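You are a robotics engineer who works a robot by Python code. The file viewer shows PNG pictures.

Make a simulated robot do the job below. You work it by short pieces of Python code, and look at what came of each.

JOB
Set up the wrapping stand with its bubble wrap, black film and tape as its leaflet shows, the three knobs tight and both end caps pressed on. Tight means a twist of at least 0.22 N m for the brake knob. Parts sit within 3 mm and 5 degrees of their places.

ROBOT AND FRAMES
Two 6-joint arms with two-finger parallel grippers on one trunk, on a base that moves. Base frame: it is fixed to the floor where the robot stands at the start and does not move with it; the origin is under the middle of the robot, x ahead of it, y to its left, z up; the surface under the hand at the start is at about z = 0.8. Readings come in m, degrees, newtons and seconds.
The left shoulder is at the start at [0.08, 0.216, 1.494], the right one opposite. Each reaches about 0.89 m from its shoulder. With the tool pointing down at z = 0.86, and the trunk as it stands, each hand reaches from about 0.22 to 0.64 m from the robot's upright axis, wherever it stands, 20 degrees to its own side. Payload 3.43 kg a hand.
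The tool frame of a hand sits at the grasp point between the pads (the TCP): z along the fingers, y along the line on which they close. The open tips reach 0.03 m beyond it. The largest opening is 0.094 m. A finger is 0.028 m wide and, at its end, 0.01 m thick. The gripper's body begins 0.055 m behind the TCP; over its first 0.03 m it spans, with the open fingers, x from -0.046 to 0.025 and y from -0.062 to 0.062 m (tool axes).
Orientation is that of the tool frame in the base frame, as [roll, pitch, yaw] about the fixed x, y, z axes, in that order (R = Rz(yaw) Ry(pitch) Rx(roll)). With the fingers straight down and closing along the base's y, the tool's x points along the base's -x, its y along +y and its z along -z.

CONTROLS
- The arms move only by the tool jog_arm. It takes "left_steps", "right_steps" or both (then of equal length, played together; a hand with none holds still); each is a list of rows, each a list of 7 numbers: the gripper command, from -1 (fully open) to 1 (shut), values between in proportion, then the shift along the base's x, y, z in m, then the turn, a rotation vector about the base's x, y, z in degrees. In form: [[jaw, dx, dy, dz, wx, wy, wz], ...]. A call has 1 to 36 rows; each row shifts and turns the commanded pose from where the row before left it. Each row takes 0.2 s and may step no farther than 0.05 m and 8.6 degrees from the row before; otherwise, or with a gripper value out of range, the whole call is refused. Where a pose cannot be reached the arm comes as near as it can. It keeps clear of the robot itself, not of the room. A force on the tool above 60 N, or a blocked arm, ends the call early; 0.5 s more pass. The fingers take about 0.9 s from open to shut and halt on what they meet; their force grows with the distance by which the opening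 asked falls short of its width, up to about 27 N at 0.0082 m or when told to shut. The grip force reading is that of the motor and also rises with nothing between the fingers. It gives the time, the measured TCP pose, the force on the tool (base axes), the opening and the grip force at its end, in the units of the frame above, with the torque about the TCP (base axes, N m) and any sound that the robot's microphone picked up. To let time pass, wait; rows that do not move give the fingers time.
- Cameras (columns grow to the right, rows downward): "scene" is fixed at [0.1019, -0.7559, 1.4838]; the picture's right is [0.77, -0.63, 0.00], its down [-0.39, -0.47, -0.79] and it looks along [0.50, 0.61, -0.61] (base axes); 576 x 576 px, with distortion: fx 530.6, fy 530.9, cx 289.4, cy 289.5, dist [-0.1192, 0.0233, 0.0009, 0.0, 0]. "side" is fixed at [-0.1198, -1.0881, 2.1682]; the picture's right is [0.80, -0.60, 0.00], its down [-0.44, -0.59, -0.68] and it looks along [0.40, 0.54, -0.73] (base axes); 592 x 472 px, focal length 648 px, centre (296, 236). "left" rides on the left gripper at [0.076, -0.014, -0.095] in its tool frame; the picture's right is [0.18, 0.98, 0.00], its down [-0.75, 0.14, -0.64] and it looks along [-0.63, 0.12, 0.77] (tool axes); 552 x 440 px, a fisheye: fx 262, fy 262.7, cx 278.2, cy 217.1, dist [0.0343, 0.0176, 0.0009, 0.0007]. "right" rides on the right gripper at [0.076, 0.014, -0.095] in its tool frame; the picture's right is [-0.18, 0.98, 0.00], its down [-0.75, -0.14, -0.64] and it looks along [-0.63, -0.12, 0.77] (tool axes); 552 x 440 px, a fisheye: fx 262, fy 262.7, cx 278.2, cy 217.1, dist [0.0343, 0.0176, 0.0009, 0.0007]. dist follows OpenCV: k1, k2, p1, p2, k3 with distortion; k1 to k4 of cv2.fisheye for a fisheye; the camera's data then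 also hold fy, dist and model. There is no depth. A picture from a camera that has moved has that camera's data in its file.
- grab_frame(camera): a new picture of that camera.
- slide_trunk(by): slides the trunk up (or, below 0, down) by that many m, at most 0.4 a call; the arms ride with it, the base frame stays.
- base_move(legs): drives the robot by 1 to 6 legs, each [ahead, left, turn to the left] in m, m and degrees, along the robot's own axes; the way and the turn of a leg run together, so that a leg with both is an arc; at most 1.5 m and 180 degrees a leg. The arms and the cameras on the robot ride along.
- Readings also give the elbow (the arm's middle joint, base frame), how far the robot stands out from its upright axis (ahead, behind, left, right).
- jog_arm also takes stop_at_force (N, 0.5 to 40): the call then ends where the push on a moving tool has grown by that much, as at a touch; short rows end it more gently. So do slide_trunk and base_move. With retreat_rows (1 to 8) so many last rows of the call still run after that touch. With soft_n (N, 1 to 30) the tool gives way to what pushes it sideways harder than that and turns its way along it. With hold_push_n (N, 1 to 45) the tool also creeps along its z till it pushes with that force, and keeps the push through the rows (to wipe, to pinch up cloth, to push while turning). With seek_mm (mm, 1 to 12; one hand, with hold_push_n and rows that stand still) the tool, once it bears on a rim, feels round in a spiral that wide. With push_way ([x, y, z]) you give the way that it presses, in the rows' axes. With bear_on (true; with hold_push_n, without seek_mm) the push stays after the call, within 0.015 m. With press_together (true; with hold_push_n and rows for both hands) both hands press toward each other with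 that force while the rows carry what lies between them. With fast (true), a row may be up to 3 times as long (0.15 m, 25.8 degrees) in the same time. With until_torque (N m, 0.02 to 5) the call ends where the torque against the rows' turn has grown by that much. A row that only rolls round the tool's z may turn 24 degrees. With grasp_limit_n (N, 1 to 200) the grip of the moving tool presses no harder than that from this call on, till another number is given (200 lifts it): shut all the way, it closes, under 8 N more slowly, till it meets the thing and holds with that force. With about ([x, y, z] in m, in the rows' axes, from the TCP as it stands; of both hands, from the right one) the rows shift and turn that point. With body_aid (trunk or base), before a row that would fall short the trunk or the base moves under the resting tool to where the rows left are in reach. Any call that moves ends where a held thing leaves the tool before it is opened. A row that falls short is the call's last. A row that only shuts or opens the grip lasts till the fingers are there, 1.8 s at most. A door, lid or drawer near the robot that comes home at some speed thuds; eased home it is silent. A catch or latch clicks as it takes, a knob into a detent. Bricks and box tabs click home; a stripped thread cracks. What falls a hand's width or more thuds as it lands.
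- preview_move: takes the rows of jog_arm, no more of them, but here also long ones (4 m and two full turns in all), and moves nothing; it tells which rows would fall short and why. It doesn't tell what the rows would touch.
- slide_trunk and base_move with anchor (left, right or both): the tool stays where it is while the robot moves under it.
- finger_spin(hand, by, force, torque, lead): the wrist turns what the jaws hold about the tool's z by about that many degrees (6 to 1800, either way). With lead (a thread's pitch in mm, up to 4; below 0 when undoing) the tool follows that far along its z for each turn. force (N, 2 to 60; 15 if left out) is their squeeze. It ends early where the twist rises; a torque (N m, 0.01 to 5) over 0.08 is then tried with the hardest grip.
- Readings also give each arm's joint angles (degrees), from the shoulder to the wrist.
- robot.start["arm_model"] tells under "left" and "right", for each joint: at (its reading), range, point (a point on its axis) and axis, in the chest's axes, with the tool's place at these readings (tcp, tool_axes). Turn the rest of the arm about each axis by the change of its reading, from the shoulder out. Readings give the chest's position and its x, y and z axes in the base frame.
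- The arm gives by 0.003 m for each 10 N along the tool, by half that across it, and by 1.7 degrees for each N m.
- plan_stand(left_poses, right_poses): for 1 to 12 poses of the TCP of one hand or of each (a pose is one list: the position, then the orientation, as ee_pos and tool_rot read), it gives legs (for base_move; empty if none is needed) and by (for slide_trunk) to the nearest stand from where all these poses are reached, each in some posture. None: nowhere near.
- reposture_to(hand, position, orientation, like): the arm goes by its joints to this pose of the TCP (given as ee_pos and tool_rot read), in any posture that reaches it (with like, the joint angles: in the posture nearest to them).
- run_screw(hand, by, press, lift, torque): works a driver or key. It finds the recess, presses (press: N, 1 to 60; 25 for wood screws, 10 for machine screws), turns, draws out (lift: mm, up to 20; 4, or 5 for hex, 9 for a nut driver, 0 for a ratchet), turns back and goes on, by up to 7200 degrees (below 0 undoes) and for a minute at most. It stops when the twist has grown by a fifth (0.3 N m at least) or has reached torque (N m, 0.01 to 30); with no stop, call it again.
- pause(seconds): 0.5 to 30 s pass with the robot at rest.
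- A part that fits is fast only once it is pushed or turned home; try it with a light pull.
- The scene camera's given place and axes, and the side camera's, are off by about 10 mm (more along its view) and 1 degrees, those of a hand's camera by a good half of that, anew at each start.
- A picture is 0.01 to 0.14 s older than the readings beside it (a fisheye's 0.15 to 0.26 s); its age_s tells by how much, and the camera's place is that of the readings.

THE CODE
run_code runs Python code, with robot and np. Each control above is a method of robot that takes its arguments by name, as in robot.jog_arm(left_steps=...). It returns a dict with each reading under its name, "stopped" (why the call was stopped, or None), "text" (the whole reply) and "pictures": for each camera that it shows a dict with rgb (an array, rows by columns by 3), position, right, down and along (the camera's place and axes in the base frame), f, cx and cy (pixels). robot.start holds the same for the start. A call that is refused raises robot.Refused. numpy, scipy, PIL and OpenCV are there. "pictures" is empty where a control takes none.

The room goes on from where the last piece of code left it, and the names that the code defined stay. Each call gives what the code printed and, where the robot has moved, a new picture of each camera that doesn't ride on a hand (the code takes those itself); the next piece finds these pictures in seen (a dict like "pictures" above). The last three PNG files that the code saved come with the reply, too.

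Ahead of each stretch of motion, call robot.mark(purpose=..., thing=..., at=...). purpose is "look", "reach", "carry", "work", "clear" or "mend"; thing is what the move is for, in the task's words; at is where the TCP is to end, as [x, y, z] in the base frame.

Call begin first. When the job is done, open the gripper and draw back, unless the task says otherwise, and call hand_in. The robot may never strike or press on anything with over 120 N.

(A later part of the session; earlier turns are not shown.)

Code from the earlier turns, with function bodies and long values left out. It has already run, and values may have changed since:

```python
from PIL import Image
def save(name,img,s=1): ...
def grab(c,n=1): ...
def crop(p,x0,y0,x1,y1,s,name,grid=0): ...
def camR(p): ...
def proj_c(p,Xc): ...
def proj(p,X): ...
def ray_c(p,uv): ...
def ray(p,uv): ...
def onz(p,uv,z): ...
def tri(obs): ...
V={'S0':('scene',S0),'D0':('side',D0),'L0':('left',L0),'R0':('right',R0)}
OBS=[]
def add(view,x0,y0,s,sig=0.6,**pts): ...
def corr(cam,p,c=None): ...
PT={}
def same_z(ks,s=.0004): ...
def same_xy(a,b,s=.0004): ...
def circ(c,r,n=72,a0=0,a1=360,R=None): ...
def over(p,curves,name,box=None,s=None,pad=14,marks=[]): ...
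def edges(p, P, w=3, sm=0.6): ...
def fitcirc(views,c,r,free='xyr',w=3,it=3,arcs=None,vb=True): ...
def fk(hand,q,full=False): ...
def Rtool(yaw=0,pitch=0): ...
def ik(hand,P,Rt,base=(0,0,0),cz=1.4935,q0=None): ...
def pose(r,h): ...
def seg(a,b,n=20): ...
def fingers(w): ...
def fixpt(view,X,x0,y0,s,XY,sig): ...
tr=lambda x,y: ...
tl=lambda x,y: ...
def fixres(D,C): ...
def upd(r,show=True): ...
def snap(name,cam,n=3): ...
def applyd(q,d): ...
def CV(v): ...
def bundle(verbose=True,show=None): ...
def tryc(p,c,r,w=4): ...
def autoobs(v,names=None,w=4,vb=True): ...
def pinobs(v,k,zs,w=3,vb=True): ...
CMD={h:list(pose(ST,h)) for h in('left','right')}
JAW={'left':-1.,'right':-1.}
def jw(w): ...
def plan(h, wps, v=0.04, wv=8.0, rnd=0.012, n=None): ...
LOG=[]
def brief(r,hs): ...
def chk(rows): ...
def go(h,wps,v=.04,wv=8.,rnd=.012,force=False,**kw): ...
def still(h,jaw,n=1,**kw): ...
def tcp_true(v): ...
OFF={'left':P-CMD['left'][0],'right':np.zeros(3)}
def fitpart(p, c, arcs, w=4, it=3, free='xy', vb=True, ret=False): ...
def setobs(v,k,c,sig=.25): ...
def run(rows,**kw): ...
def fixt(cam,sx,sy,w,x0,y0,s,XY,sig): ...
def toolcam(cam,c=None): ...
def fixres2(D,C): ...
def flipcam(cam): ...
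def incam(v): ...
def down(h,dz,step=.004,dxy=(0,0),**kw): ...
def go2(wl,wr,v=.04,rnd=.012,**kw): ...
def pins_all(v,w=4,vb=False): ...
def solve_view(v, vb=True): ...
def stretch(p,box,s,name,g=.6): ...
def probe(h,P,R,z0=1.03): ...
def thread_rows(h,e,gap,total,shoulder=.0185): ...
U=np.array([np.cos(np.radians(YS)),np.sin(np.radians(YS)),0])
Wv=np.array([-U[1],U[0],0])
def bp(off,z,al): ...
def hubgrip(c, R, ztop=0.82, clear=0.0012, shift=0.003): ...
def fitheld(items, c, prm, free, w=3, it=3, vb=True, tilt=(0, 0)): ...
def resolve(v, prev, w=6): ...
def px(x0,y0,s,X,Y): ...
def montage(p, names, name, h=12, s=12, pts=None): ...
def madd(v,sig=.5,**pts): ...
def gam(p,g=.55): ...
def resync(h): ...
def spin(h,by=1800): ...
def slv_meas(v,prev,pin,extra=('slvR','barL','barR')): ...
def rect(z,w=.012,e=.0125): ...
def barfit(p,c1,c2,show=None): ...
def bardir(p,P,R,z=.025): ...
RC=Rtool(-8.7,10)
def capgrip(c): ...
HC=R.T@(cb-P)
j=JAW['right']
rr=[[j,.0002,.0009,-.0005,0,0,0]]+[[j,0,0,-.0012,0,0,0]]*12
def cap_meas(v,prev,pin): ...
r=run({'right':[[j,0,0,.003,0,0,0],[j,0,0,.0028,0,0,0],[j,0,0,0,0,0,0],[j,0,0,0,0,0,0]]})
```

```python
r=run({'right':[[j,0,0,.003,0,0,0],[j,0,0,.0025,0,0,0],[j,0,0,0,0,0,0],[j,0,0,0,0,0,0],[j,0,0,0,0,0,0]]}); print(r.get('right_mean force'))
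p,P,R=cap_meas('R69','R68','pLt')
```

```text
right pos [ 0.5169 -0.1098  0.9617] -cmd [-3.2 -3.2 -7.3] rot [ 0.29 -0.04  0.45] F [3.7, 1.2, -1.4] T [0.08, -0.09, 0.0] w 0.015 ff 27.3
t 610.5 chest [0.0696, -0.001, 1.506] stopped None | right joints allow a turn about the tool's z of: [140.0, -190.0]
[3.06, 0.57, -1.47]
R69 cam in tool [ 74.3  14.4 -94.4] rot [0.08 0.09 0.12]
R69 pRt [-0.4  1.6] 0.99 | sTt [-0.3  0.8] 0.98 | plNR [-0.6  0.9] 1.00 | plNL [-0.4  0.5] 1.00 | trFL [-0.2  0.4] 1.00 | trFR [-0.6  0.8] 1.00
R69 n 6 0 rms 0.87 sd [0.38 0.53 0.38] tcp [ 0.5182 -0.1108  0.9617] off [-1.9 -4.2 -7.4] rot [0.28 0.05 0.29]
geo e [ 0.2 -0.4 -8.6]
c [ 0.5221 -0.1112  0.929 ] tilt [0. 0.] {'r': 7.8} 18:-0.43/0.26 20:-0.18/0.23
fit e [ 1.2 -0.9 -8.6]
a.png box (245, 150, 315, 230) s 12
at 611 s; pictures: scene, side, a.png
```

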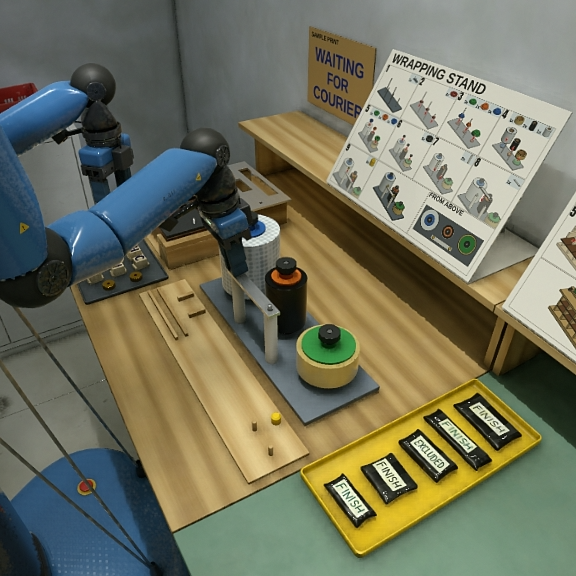

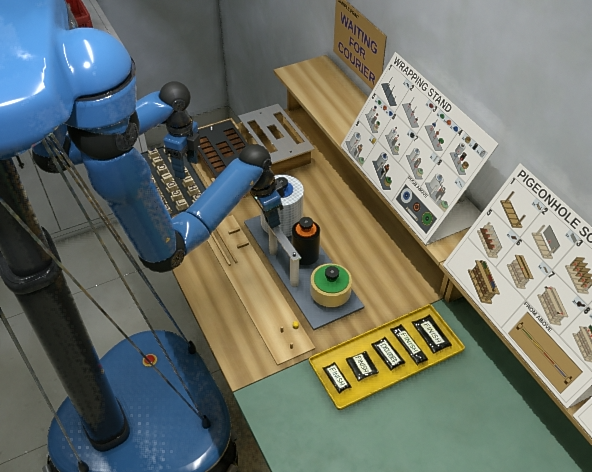

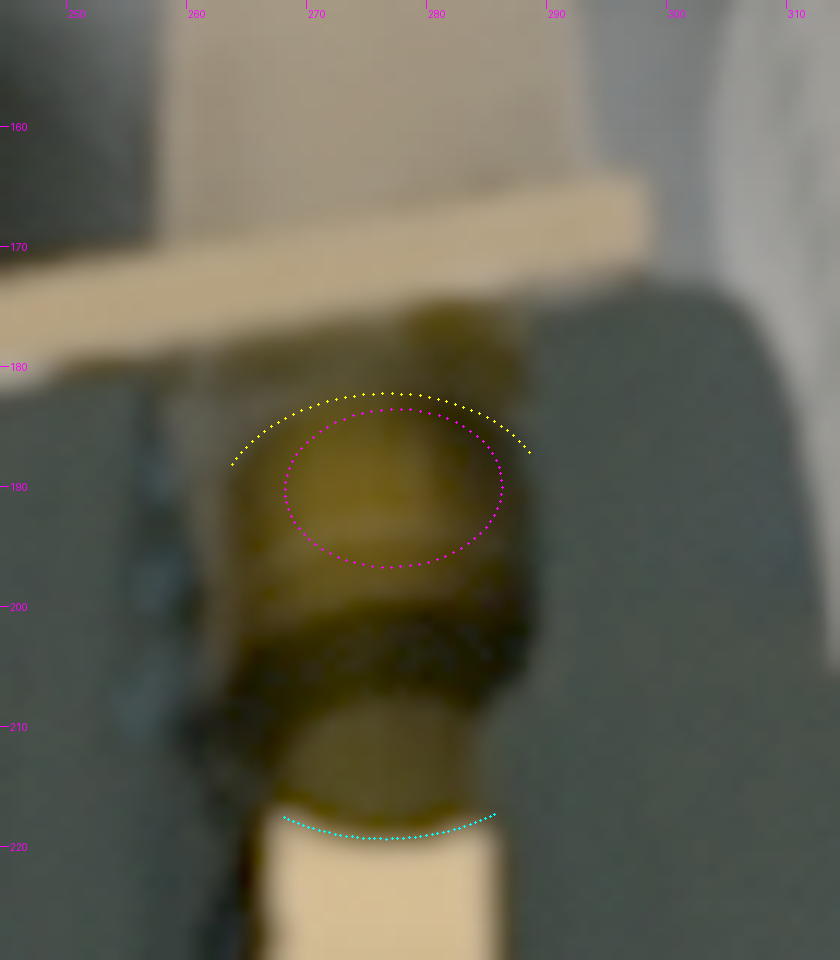

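```python
r=run({'right':[[j,.0007,.0001,.0012,0,0,0],[j,0,0,0,0,0,0],[j,0,0,0,0,0,0],[j,0,0,0,0,0,0]]}); print(r.get('right_mean force'))
p,P,R=cap_meas('R70','R69','pLt')
```

```text
right pos [ 0.5171 -0.1098  0.9618] -cmd [-3.7 -3.3 -8.4] rot [0.22 0.17 0.23] F [-0.7, 0.9, -4.3] T [0.05, 0.02, 0.06] w 0.015 ff 26.6
t 611.4 chest [0.0691, -0.0012, 1.506] stopped None | right joints allow a turn about the tool's z of: [140.0, -190.0]
[-0.14, 0.45, -5.0]
R70 cam in tool [ 74.8  15.  -92.8] rot [ 0.12  0.13 -0.06]
R70 pRt [ 0.7 -0.8] 1.00 | sTt [ 0.4 -0.3] 1.00 | plNR [ 0.2 -0.2] 1.00 | plNL [-0.5 -0.4] 1.00 | trFL [-0.7 -0.5] 1.00 | trFR [ 0.2 -0. ] 1.00
R70 n 6 0 rms 0.78 sd [0.39 0.51 0.37] tcp [ 0.5183 -0.1104  0.9614] off [-2.5 -3.9 -8.8] rot [0.13 0.26 0.22]
geo e [ 0.2 -0.  -8.9]
c [ 0.522  -0.1108  0.9287] tilt [0. 0.] {'r': 7.8} 18:-0.36/0.32 22:-0.10/0.18
fit e [ 1.1 -0.6 -8.9]
a.png box (245, 150, 315, 230) s 12
at 611 s; pictures: scene, side, a.png
```

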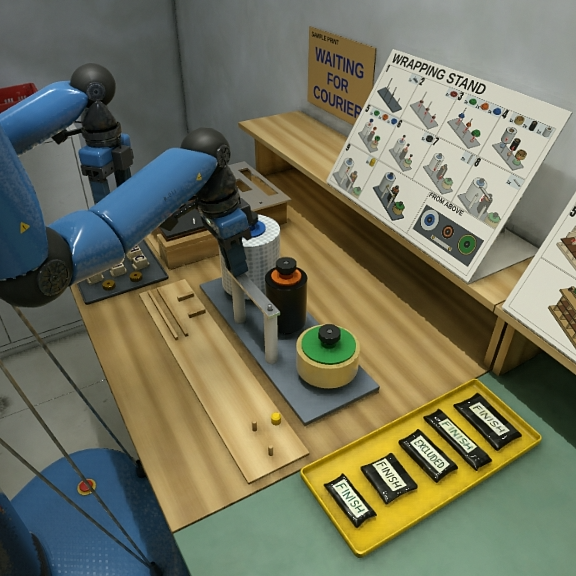

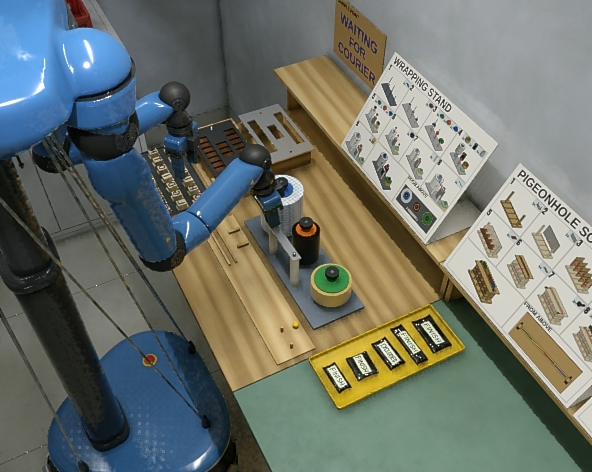

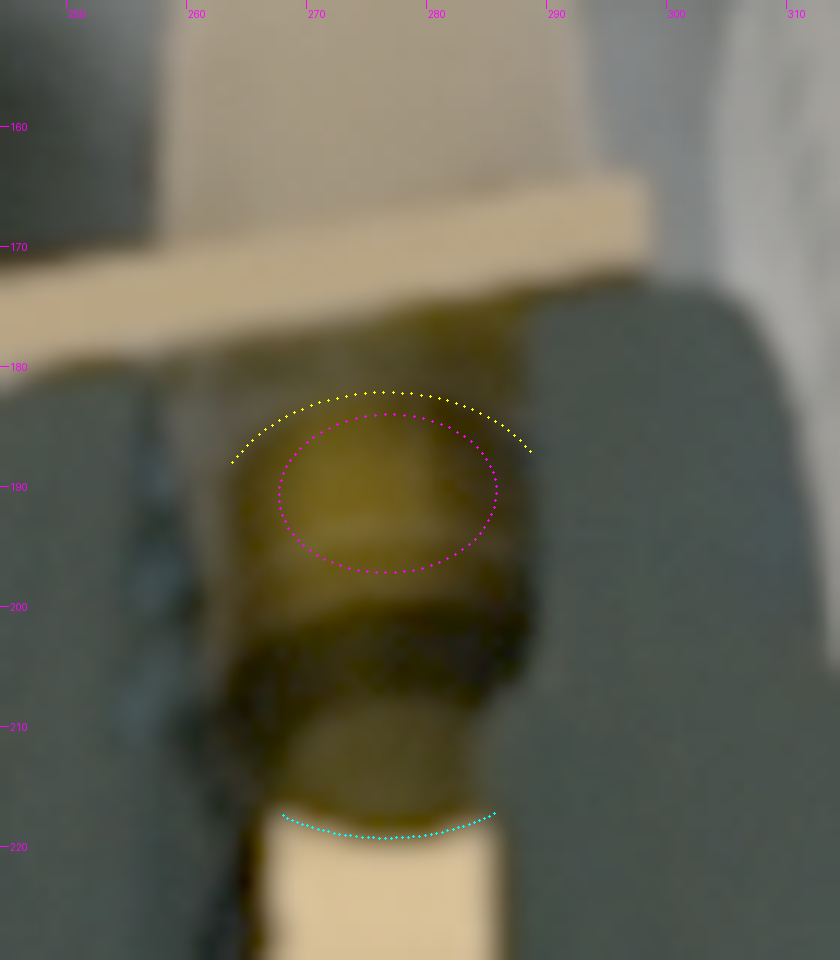

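```python
robot.mark(purpose='clear',thing='first end cap',at=[.49,-.11,.99])
r=run({'right':[[jw(.028),0,0,-.001,0,0,0]]})
OFF['right']=np.array([-.0015,-.002,.002]); resync('right'); JAW['right']=jw(.028)
G2=capgrip(PT['cap2']); R0=CMD['right'][0].copy()
wr=[(R0+[-.004,0,.028],RC,None),(np.array([.455,-.18,.985]),RC,None),(G2+[-.008,.01,.085],RC,None),(G2-.025*RC[:,2]-OFF['right'],RC,None)]
robot.mark(purpose='reach',thing='second end cap',at=list(G2))
r=go('right',wr,v=.032,rnd=.009)
v='R71'; p=snap(v,'right'); s=snap('S40','scene')
over(p,[circ(PT['cap2']-[0,0,.001],.0076),np.array([PT[k] for k in('plNR','plNL','trFR','trNR','trNL','trFL','pRt')])],'a.png',box=(0,0,552,440),s=2)
montage(p,['pRt','plNR','trFR','trNR','plNL','trFL'],'b.png')
crop(s,215,245,300,335,10,'c.png',10)
```

```text
right pos [ 0.5187 -0.1094  0.9647] -cmd [-2.1 -2.9 -4.5] rot [0.32 0.15 0.25] F [-0.1, -0.1, 0.5] T [-0.02, -0.02, 0.0] w 0.0283 ff 0.0
t 612.2 chest [0.0683, -0.0005, 1.5062] stopped None | right joints allow a turn about the tool's z of: [140.0, -190.0]
right pos [ 0.4201 -0.3398  0.8618] -cmd [-2.7 -1.1 -1.1] rot [-0.19  0.03 -0.13] F [0.3, 0.4, 0.2] T [0.05, 0.02, 0.03] w 0.0283 ff 0.1
t 615.5 chest [0.0681, -0.0006, 1.5061] stopped None | right joints allow a turn about the tool's z of: [180.0, -150.0]
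R71 cam in tool [ 75.9  13.8 -94.9] rot [-0.16 -0.09  0.12]
a.png box (0, 0, 552, 440) s 2
at 615 s; pictures: scene, side, a.png, b.png, c.png
```

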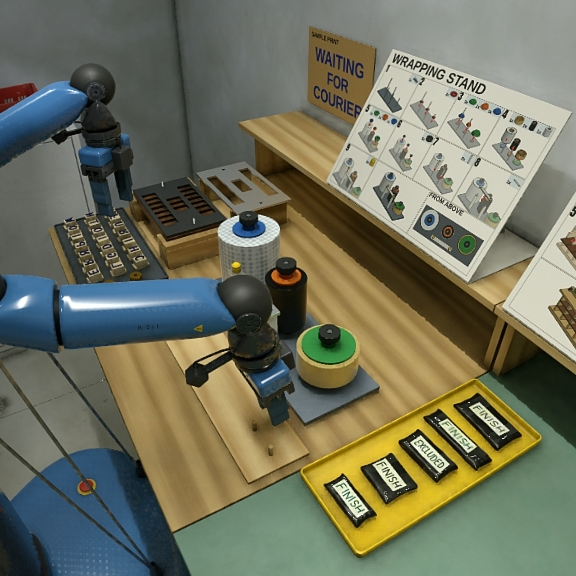

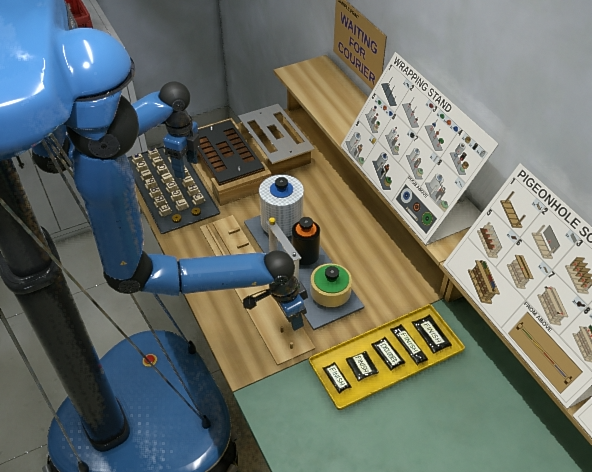

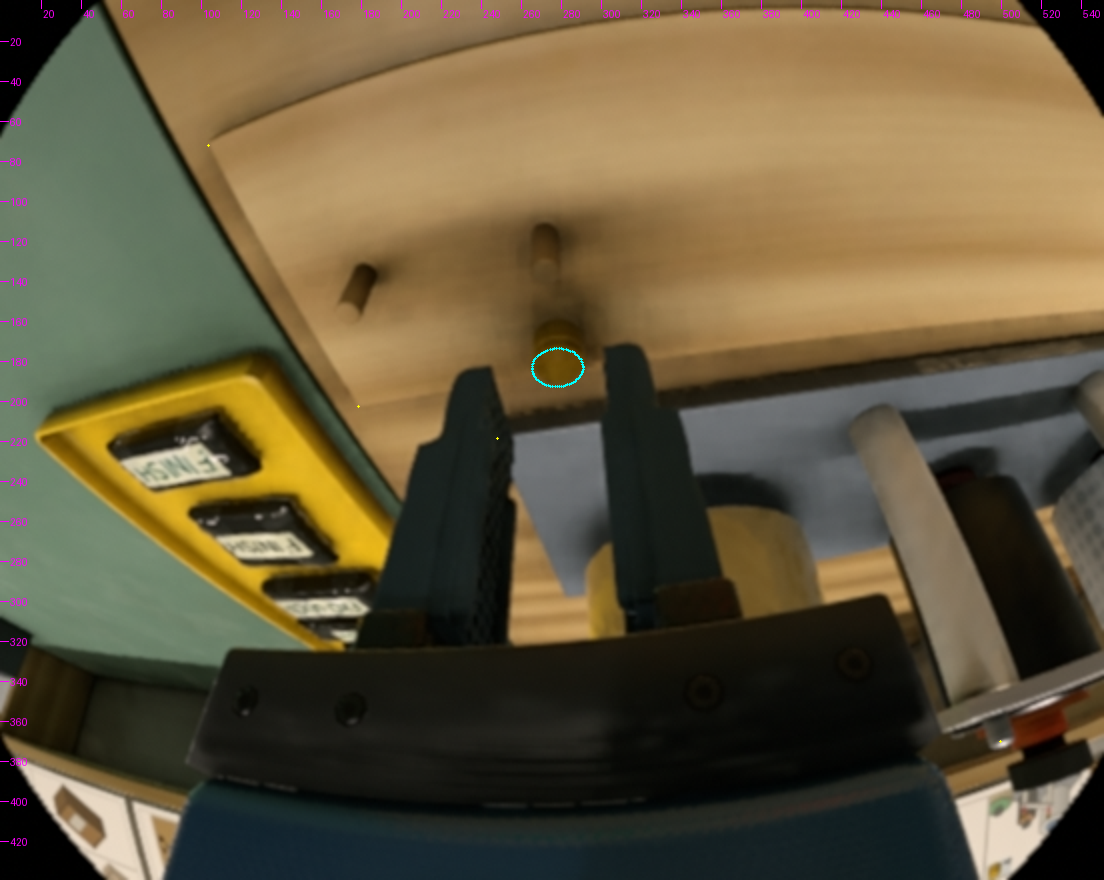

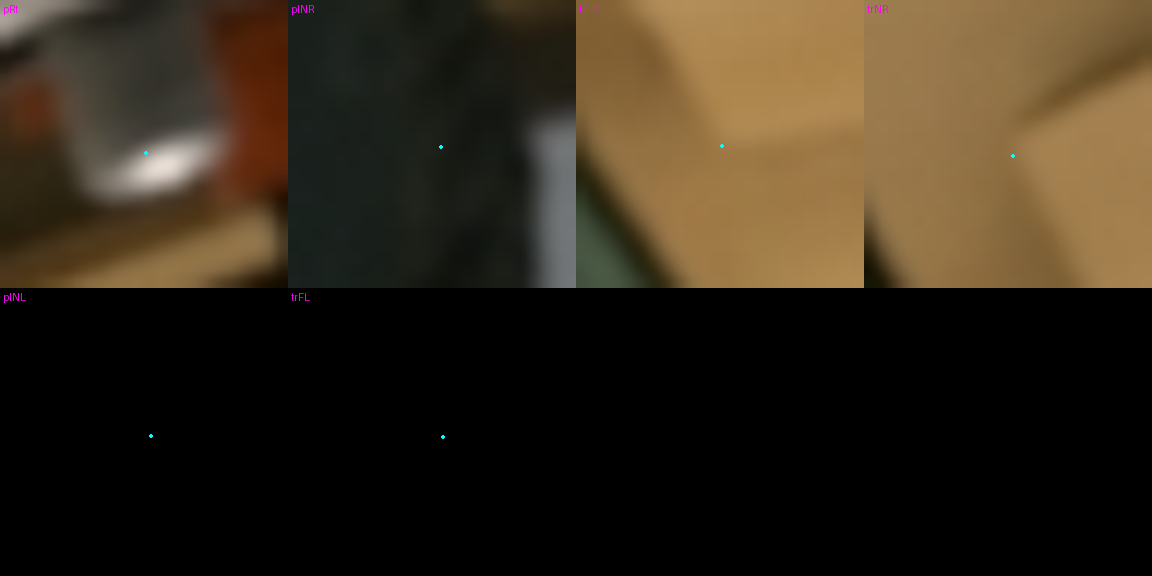

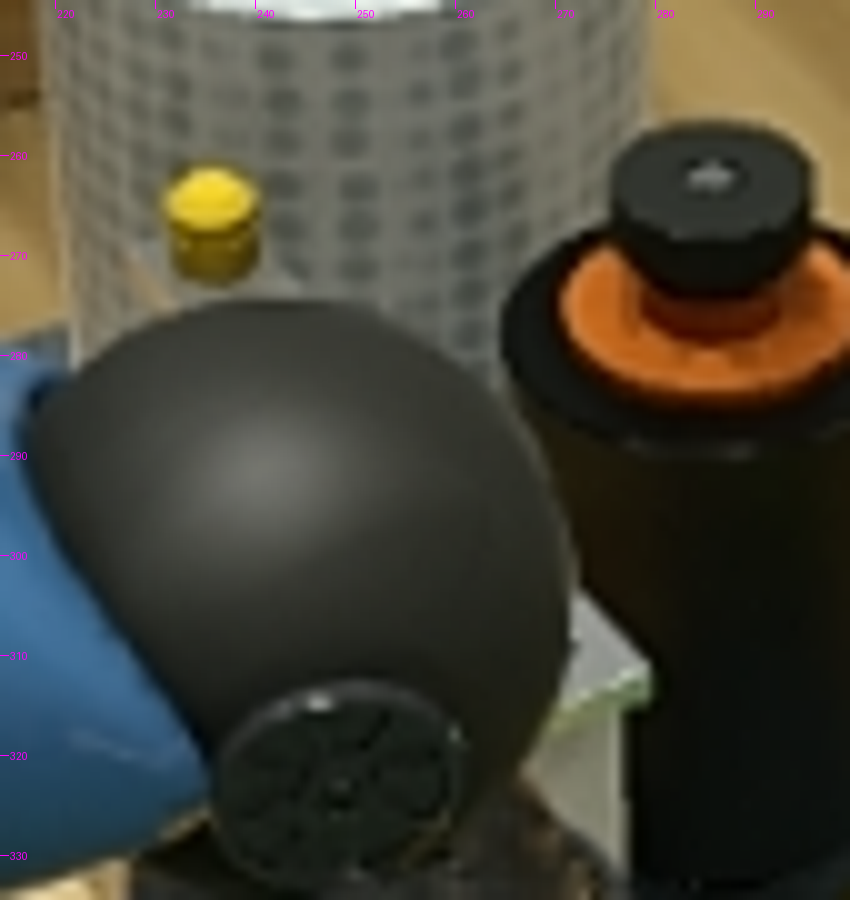

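```python
save(p['rgb'],'a.png') if False else None
Image.fromarray(p['rgb']).resize((1104,880),Image.BICUBIC).save('a.png')
montage(p,['pRt','plNR','trFR','trNR'],'b.png')
print([o for o in OBS if o[0]=='R71'])
```

```text
[]
at 615 s; pictures: a.png, b.png
```

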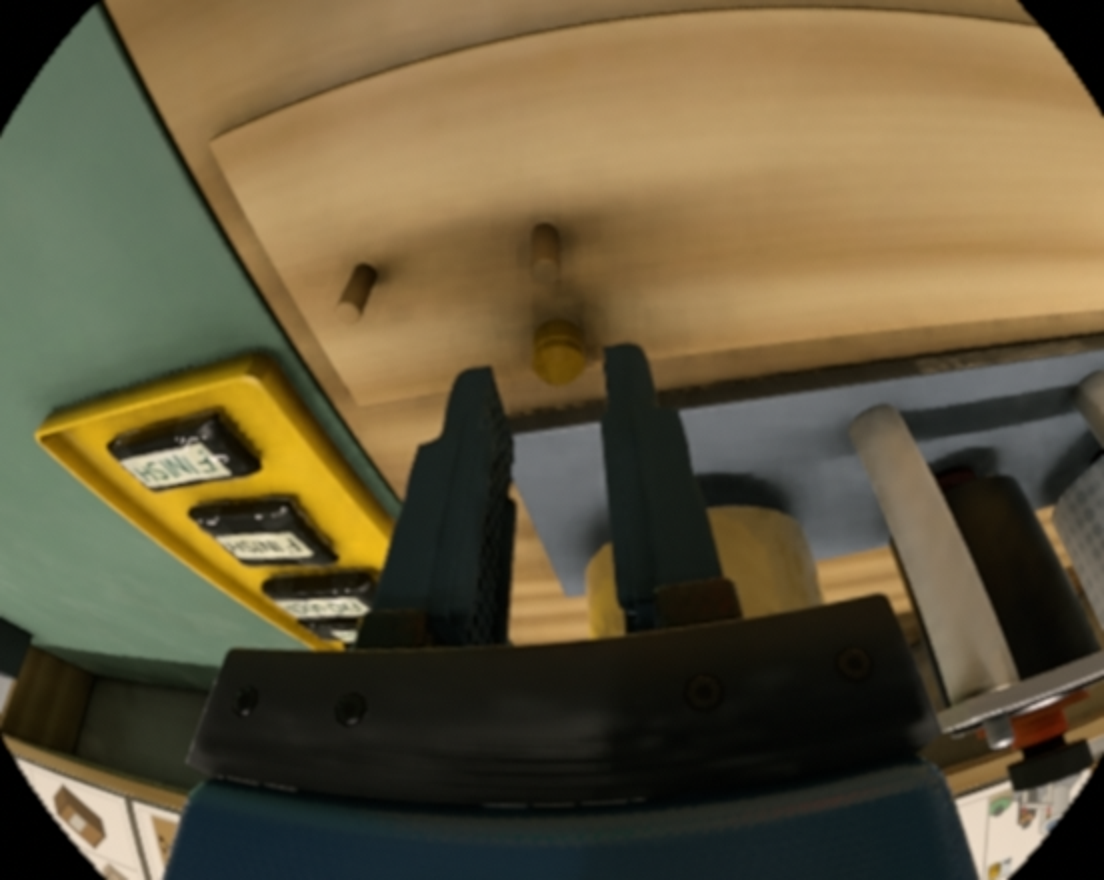

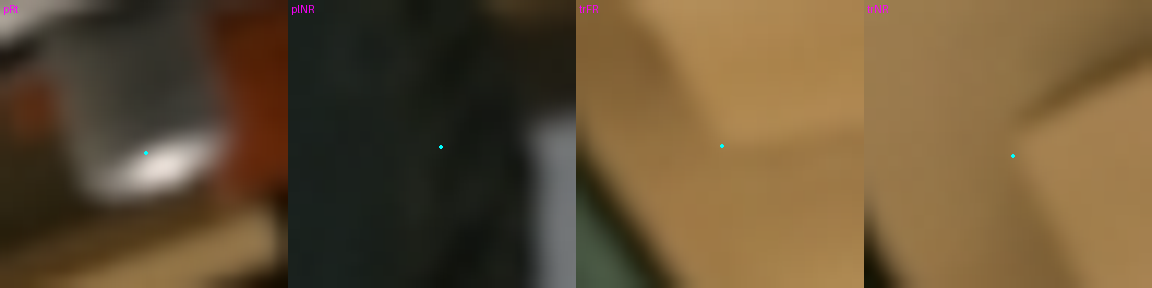

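```python
madd(v,sig=.6,pRt=(155,168),trFR=(731,148),trNR=(1012,137))
P,R=solve_view(v); p=CV(v)
Cc,_,S,cv=fitheld([(p,'r',-.001,100,260),(p,'r',-.0137,-70,70)],PT['cap2'],dict(r=.0076),['x','y'])
print(PT['cap2'],Cc)
over(gam(p,.6),cv,'a.png',box=(250,140,320,210),s=12)
dr=capgrip(Cc)-tcp_true(v)[0]; print(dr, capgrip(Cc))
print(R.T@(Cc-P))
```

```text
R71 n 3 0 rms 0.69 sd [0.35 0.41 0.38] tcp [ 0.4204 -0.3418  0.8624] off [-2.3 -3.1 -0.5] rot [-0.11 -0.07 -0.18]
c [ 0.4268 -0.3414  0.82  ] tilt [0. 0.] {'r': 7.6} 40:-0.05/0.45 32:0.00/0.13
[ 0.4277 -0.3417  0.82  ] [ 0.4268 -0.3414  0.82  ]
a.png box (250, 140, 320, 210) s 12
[ 0.0042  0.0008 -0.0221] [ 0.4246 -0.3411  0.8403]
[0.0013 0.0015 0.0428]
at 615 s; pictures: a.png
```

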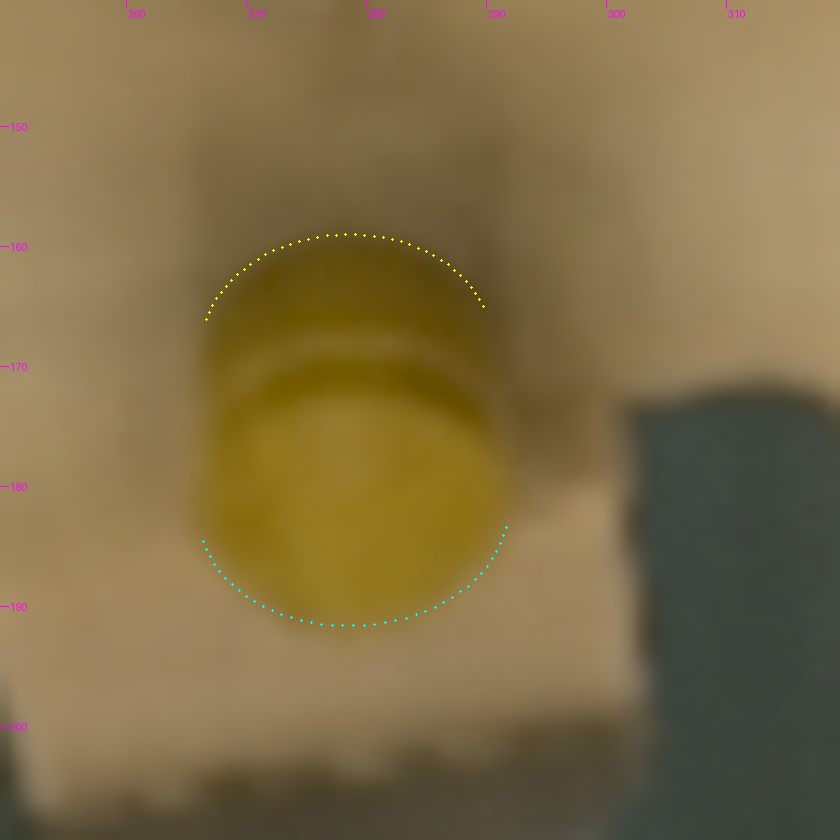

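```python
robot.mark(purpose='reach',thing='second end cap',at=[float(x) for x in capgrip(Cc)])
d=dr.copy(); d[2]=-0.0218
w=np.array([.2,.22,.2,.17,.13,.08])
rows=np.zeros((6,7)); rows[:,0]=jw(.024); rows[:,1:4]=w[:,None]*d
r=run({'right':rows},stop_at_force=3)
print(r['stopped'])
if not r['stopped']:
    r=run({'right':[[1,0,0,0,0,0,0]]*2})
    p=snap('R72','right'); 
    Image.fromarray(gam(p,.7)['rgb']).resize((1104,880),Image.BICUBIC).save('a.png')
```

```text
right pos [ 0.4253 -0.3398  0.8416] -cmd [-1.6 -1.9  0.5] rot [-0.18  0.13 -0.23] F [-0.6, 0.5, 0.5] T [0.0, 0.01, -0.01] w 0.0238 ff 0.1
t 617.0 chest [0.0684, -0.0007, 1.5061] stopped None | right joints allow a turn about the tool's z of: [180.0, -150.0]
None
right pos [ 0.4243 -0.3401  0.8419] -cmd [-2.6 -2.2  0.8] rot [-0.18  0.13 -0.13] F [0.0, 0.2, 0.2] T [0.01, 0.02, 0.01] w 0.0148 ff 27.0
t 618.0 chest [0.0683, -0.0006, 1.5061] stopped None | right joints allow a turn about the tool's z of: [180.0, -150.0]
R72 cam in tool [ 77.1  13.7 -93.8] rot [-0.24 -0.16  0.17]
at 618 s; pictures: scene, side, a.png
```

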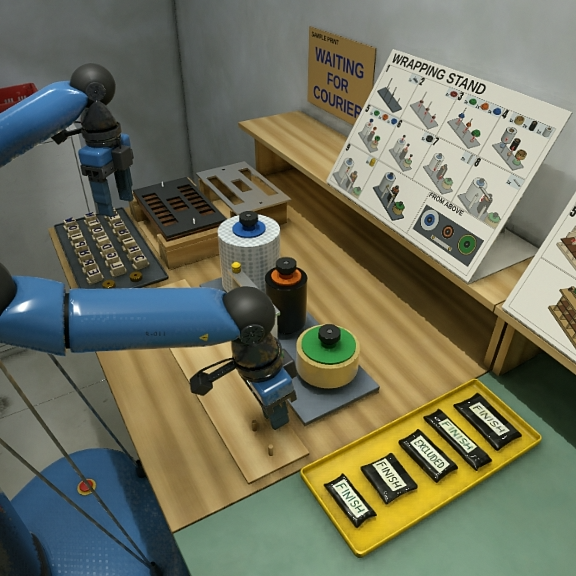

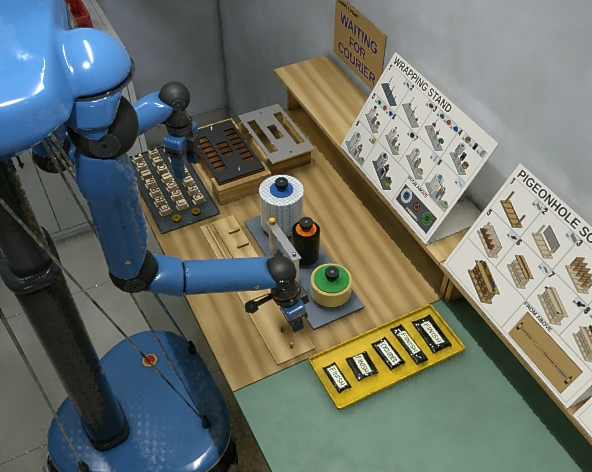

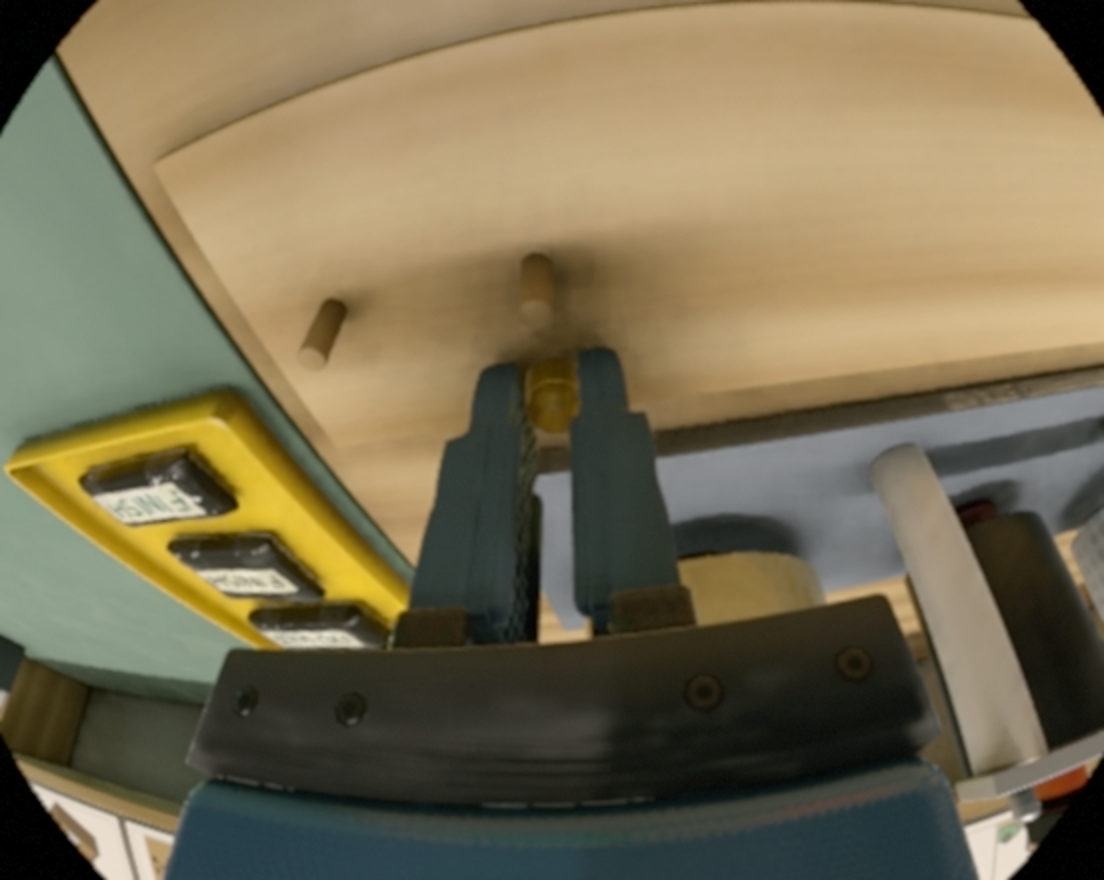

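```python
v='R72'; resolve(v,'R71',w=7); P,R=solve_view(v); p=CV(v)
C2,_,S,cv=fitheld([(p,'r',-.001,140,215),(p,'r',-.0137,-60,60)],Cc,dict(r=.0077),['x','y'],w=3)
b=np.r_[C2[:2],.8063]; print('HC2',R.T@(b-P),'HC',HC)
over(gam(p,.5),cv,'a.png',box=(245,160,315,230),s=12)
print([(k,round(V[k][1].get('w',0),4),np.round(V[k][1]['ee'][0],4)) for k in V if k.startswith('R') and k[1:].isdigit() and int(k[1:])>=64])
```

```text
R72 pRt [-3.9 13.5] 0.36 | trFR [-0.7  0.9] 0.89 | trNR [-3.2 -0.2] 0.99
R72 n 2 0 rms 0.99 sd [0.39 0.54 0.64] tcp [ 0.4244 -0.3418  0.8403] off [-2.5 -3.9 -0.7] rot [ 0.07 -0.08 -0.27]
c [ 0.4267 -0.3419  0.82  ] tilt [0. 0.] {'r': 7.7} 16:-0.84/0.49 12:-0.11/0.36
HC2 [0.0037 0.0002 0.0339] HC [0.0028 0.0005 0.0327]
a.png box (245, 160, 315, 230) s 12
[('R64', 0.028, array([ 0.4329, -0.2127,  0.8645])), ('R65', 0.015, array([ 0.4391, -0.214 ,  0.8403])), ('R66', 0.015, array([ 0.5177, -0.111 ,  0.9744])), ('R67', 0.015, array([ 0.5172, -0.1098,  0.9627])), ('R68', 0.015, array([ 0.518 , -0.1092,  0.9605])), ('R69', 0.015, array([ 0.5169, -0.1098,  0.9617])), ('R70', 0.015, array([ 0.5171, -0.1098,  0.9618])), ('R71', 0.0283, array([ 0.4201, -0.3398,  0.8618])), ('R72', 0.0148, array([ 0.4243, -0.3401,  0.8419]))]
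at 618 s; pictures: a.png
```

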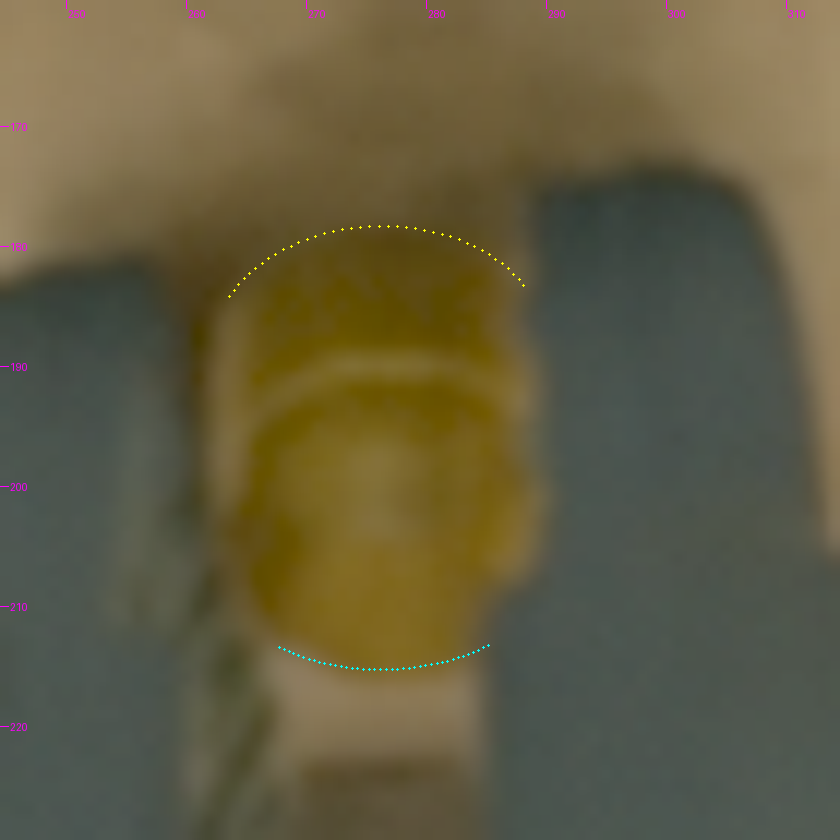

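```python
ims=[]
for k in ['R65','R72','R66']:
    a=gam(V[k][1],.5)['rgb'][160:230,250:305]
    ims.append(np.array(Image.fromarray(a).resize((55*8,70*8),Image.BICUBIC)))
Image.fromarray(np.hstack(ims)).save('a.png')
for k in ['R65','R72','R66']:
    a=V[k][1]['rgb'].astype(float)[170:225,272:280].mean(1)
    print(k,np.round(a[:,2]/a[:,0]*100).astype(int)); print(np.round(a[:,0]).astype(int))
```

```text
R65 [17 16 14 13 11 10 11 11  7  4  4  2  1  1  0  0  1  2  2  2  3  6  5  3  2  1  2  3  4  5  3  3  3  2  1  3  6  6  5  5  4  4  5  5  4  5 10 24 37 41 42 42 41
 42 42]
[ 37  33  30  26  24  22  20  19  17  17  19  21  22  24  26  27  29  32  33  36  40  43  44  44  45  45  48  51  53  53  51  49  47  45  46  50  55  57  58
  59  59  60  60  60  60  60  62  74  90  98 100  99  98  98  96]
R72 [25 25 26 26 25 24 24 24 20  9  5  4  4  3  1  1  0  0  0  6 13  6  1  1  3  4  7 11 14 14 14 14 15 17 15 10  8  7  7  7  6  6  6  7  7 12 24 35 39 39 39 39 39
 32 27]
[46 45 46 46 44 42 40 39 36 32 30 32 33 34 35 36 37 39 43 53 62 56 48 47 49 53 58 62 65 64 62 61 61 63 64 64 65 66 65 65 64 64 64 64 63 64 69 76 77 72 68 62 54
 40 31]
R66 [68 60 62 66 70 71 73 69 58 46 33 19 11  7  5  6  6  6  6  5  9 15 12  8  5  9 13  7  0  0  2  8  6  7  3 11 21 26 22 22 20 22 23 23 19 12 25 44 51 52 51 50 49
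 49 49]
[ 25  16  15  17  20  23  26  30  39  52  64  71  72  72  70  70  69  69  68  68  71  73  68  61  57  55  50  35  20  12  10   9   9   8   9  13  18  22  22
  23  23  24  24  25  25  29  49  98 150 181 189 188 185 182 180]
at 618 s; pictures: a.png
```

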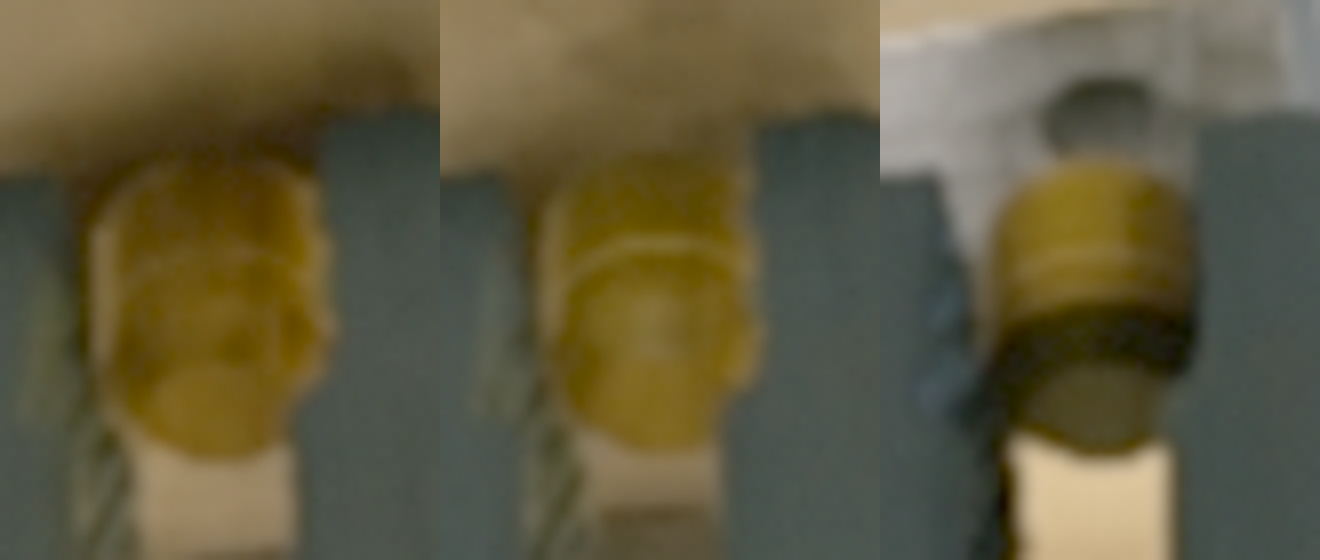

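```python
HC1=HC.copy(); HC=np.array([.003,.0004,.034])
for k in ['sTt','sFt','sBt','pRt','pLt']:
    d=PT[k]-PT['pRt']; print(k,PT[k],'U %.3f W %.3f'%(d@U,d@Wv))
OFF['right']=np.array([-.0018,-.002,.0015])
TC=PT['pRt']+[0,0,.0035]-RC@HC; print(TC)
c0=CMD['right'][0]
wps=[(c0+[0,0,.035],RC,1),(np.array([.432,-.315,.94]),RC,1),(np.array([.455,-.262,.988]),RC,1),(TC+[-.004,-.002,.014]-OFF['right'],RC,1),(TC-OFF['right'],RC,1)]
rows=plan('right',wps,v=.028); print(len(rows)); Q=c0+np.cumsum(rows[:,1:4],0)
for q in Q:
    b=q+RC@HC-PT['pRt']; print(np.round(q,4),'U %.0f W %.0f z %.0f'%(b@U*1e3,b@Wv*1e3,b[2]*1e3))
print(chk({'right':rows}))
```

```text
sTt [ 0.5574 -0.3187  0.9089] U 0.067 W -0.076
sFt [ 0.578  -0.182   0.9604] U 0.067 W 0.062
sBt [ 0.5989 -0.0428  0.9863] U 0.067 W 0.203
pRt [ 0.5024 -0.2336  0.9376] U 0.000 W 0.000
pLt [ 0.5209 -0.1102  0.9376] U -0.000 W 0.125
[ 0.4994 -0.2335  0.9751]
11
[ 0.4269 -0.3379  0.8504] U -56 W -114 z -121
[ 0.4272 -0.3368  0.8727] U -56 W -113 z -99
[ 0.4287 -0.33    0.898 ] U -55 W -106 z -74
[ 0.4307 -0.321   0.9228] U -55 W -97 z -49
[ 0.4349 -0.3085  0.9447] U -52 W -84 z -27
[ 0.4426 -0.2905  0.9622] U -48 W -65 z -9
[ 0.4511 -0.2719  0.9787] U -42 W -45 z 7
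[ 0.4659 -0.2551  0.9873] U -30 W -26 z 16
[ 0.4869 -0.2405  0.9867] U -11 W -9 z 15
[ 0.4985 -0.2331  0.9784] U -1 W 0 z 7
[ 0.5012 -0.2315  0.9736] U 1 W 2 z 2
every row is in reach
at 618 s; pictures: scene, side
```

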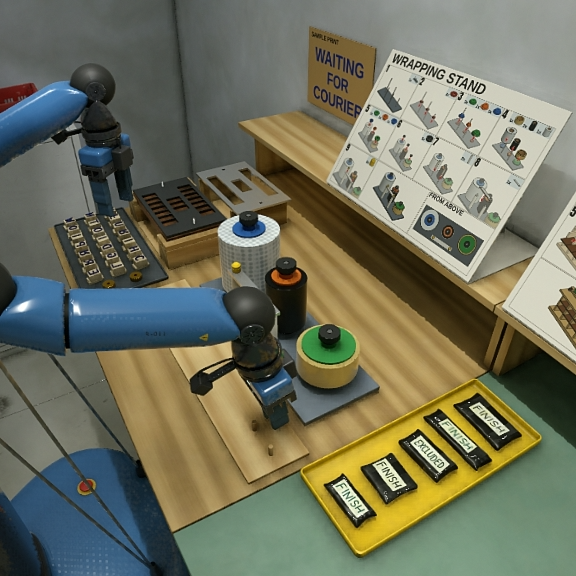

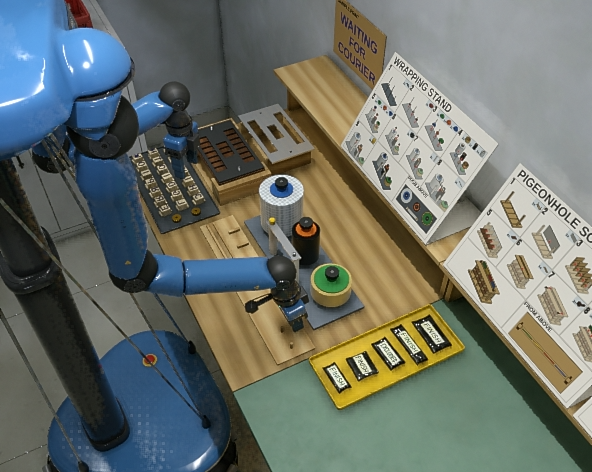

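```python
robot.mark(purpose='carry',thing='second end cap',at=[float(x) for x in TC-[0,0,.011]])
r=go('right',wps,v=.028)
v='R73'; p=snap(v,'right')
Image.fromarray(gam(p,.7)['rgb']).resize((1104,880),Image.BICUBIC).save('a.png')
names=[k for k in ['sTt','sFt','sBt','plNR','plNL','trFL','trFR','trNR','trNL','plFR'] if k in PT and 10<proj(p,PT[k])[0][0]<540 and 10<proj(p,PT[k])[0][1]<430]
print(names); montage(p,names[:8],'b.png')
over(gam(p,.5),[circ(np.r_[PT['pRt'][:2],.9285],.005)],'c.png',box=(245,150,315,230),s=12)
```

```text
right pos [ 0.4986 -0.2327  0.9745] -cmd [-2.6 -1.2  0.9] rot [-0.08  0.11 -0.22] F [-0.4, 0.9, 0.9] T [0.02, 0.01, 0.01] w 0.0148 ff 26.9
t 620.7 chest [0.0678, -0.0006, 1.5061] stopped None | right joints allow a turn about the tool's z of: [160.0, -180.0]
R73 cam in tool [ 77.3  13.4 -91.4] rot [-0.06 -0.17 -0.12]
['sTt', 'sFt', 'plNR', 'plNL', 'trFR', 'trNR', 'plFR']
c.png box (245, 150, 315, 230) s 12
at 621 s; pictures: scene, side, a.png, b.png, c.png
```

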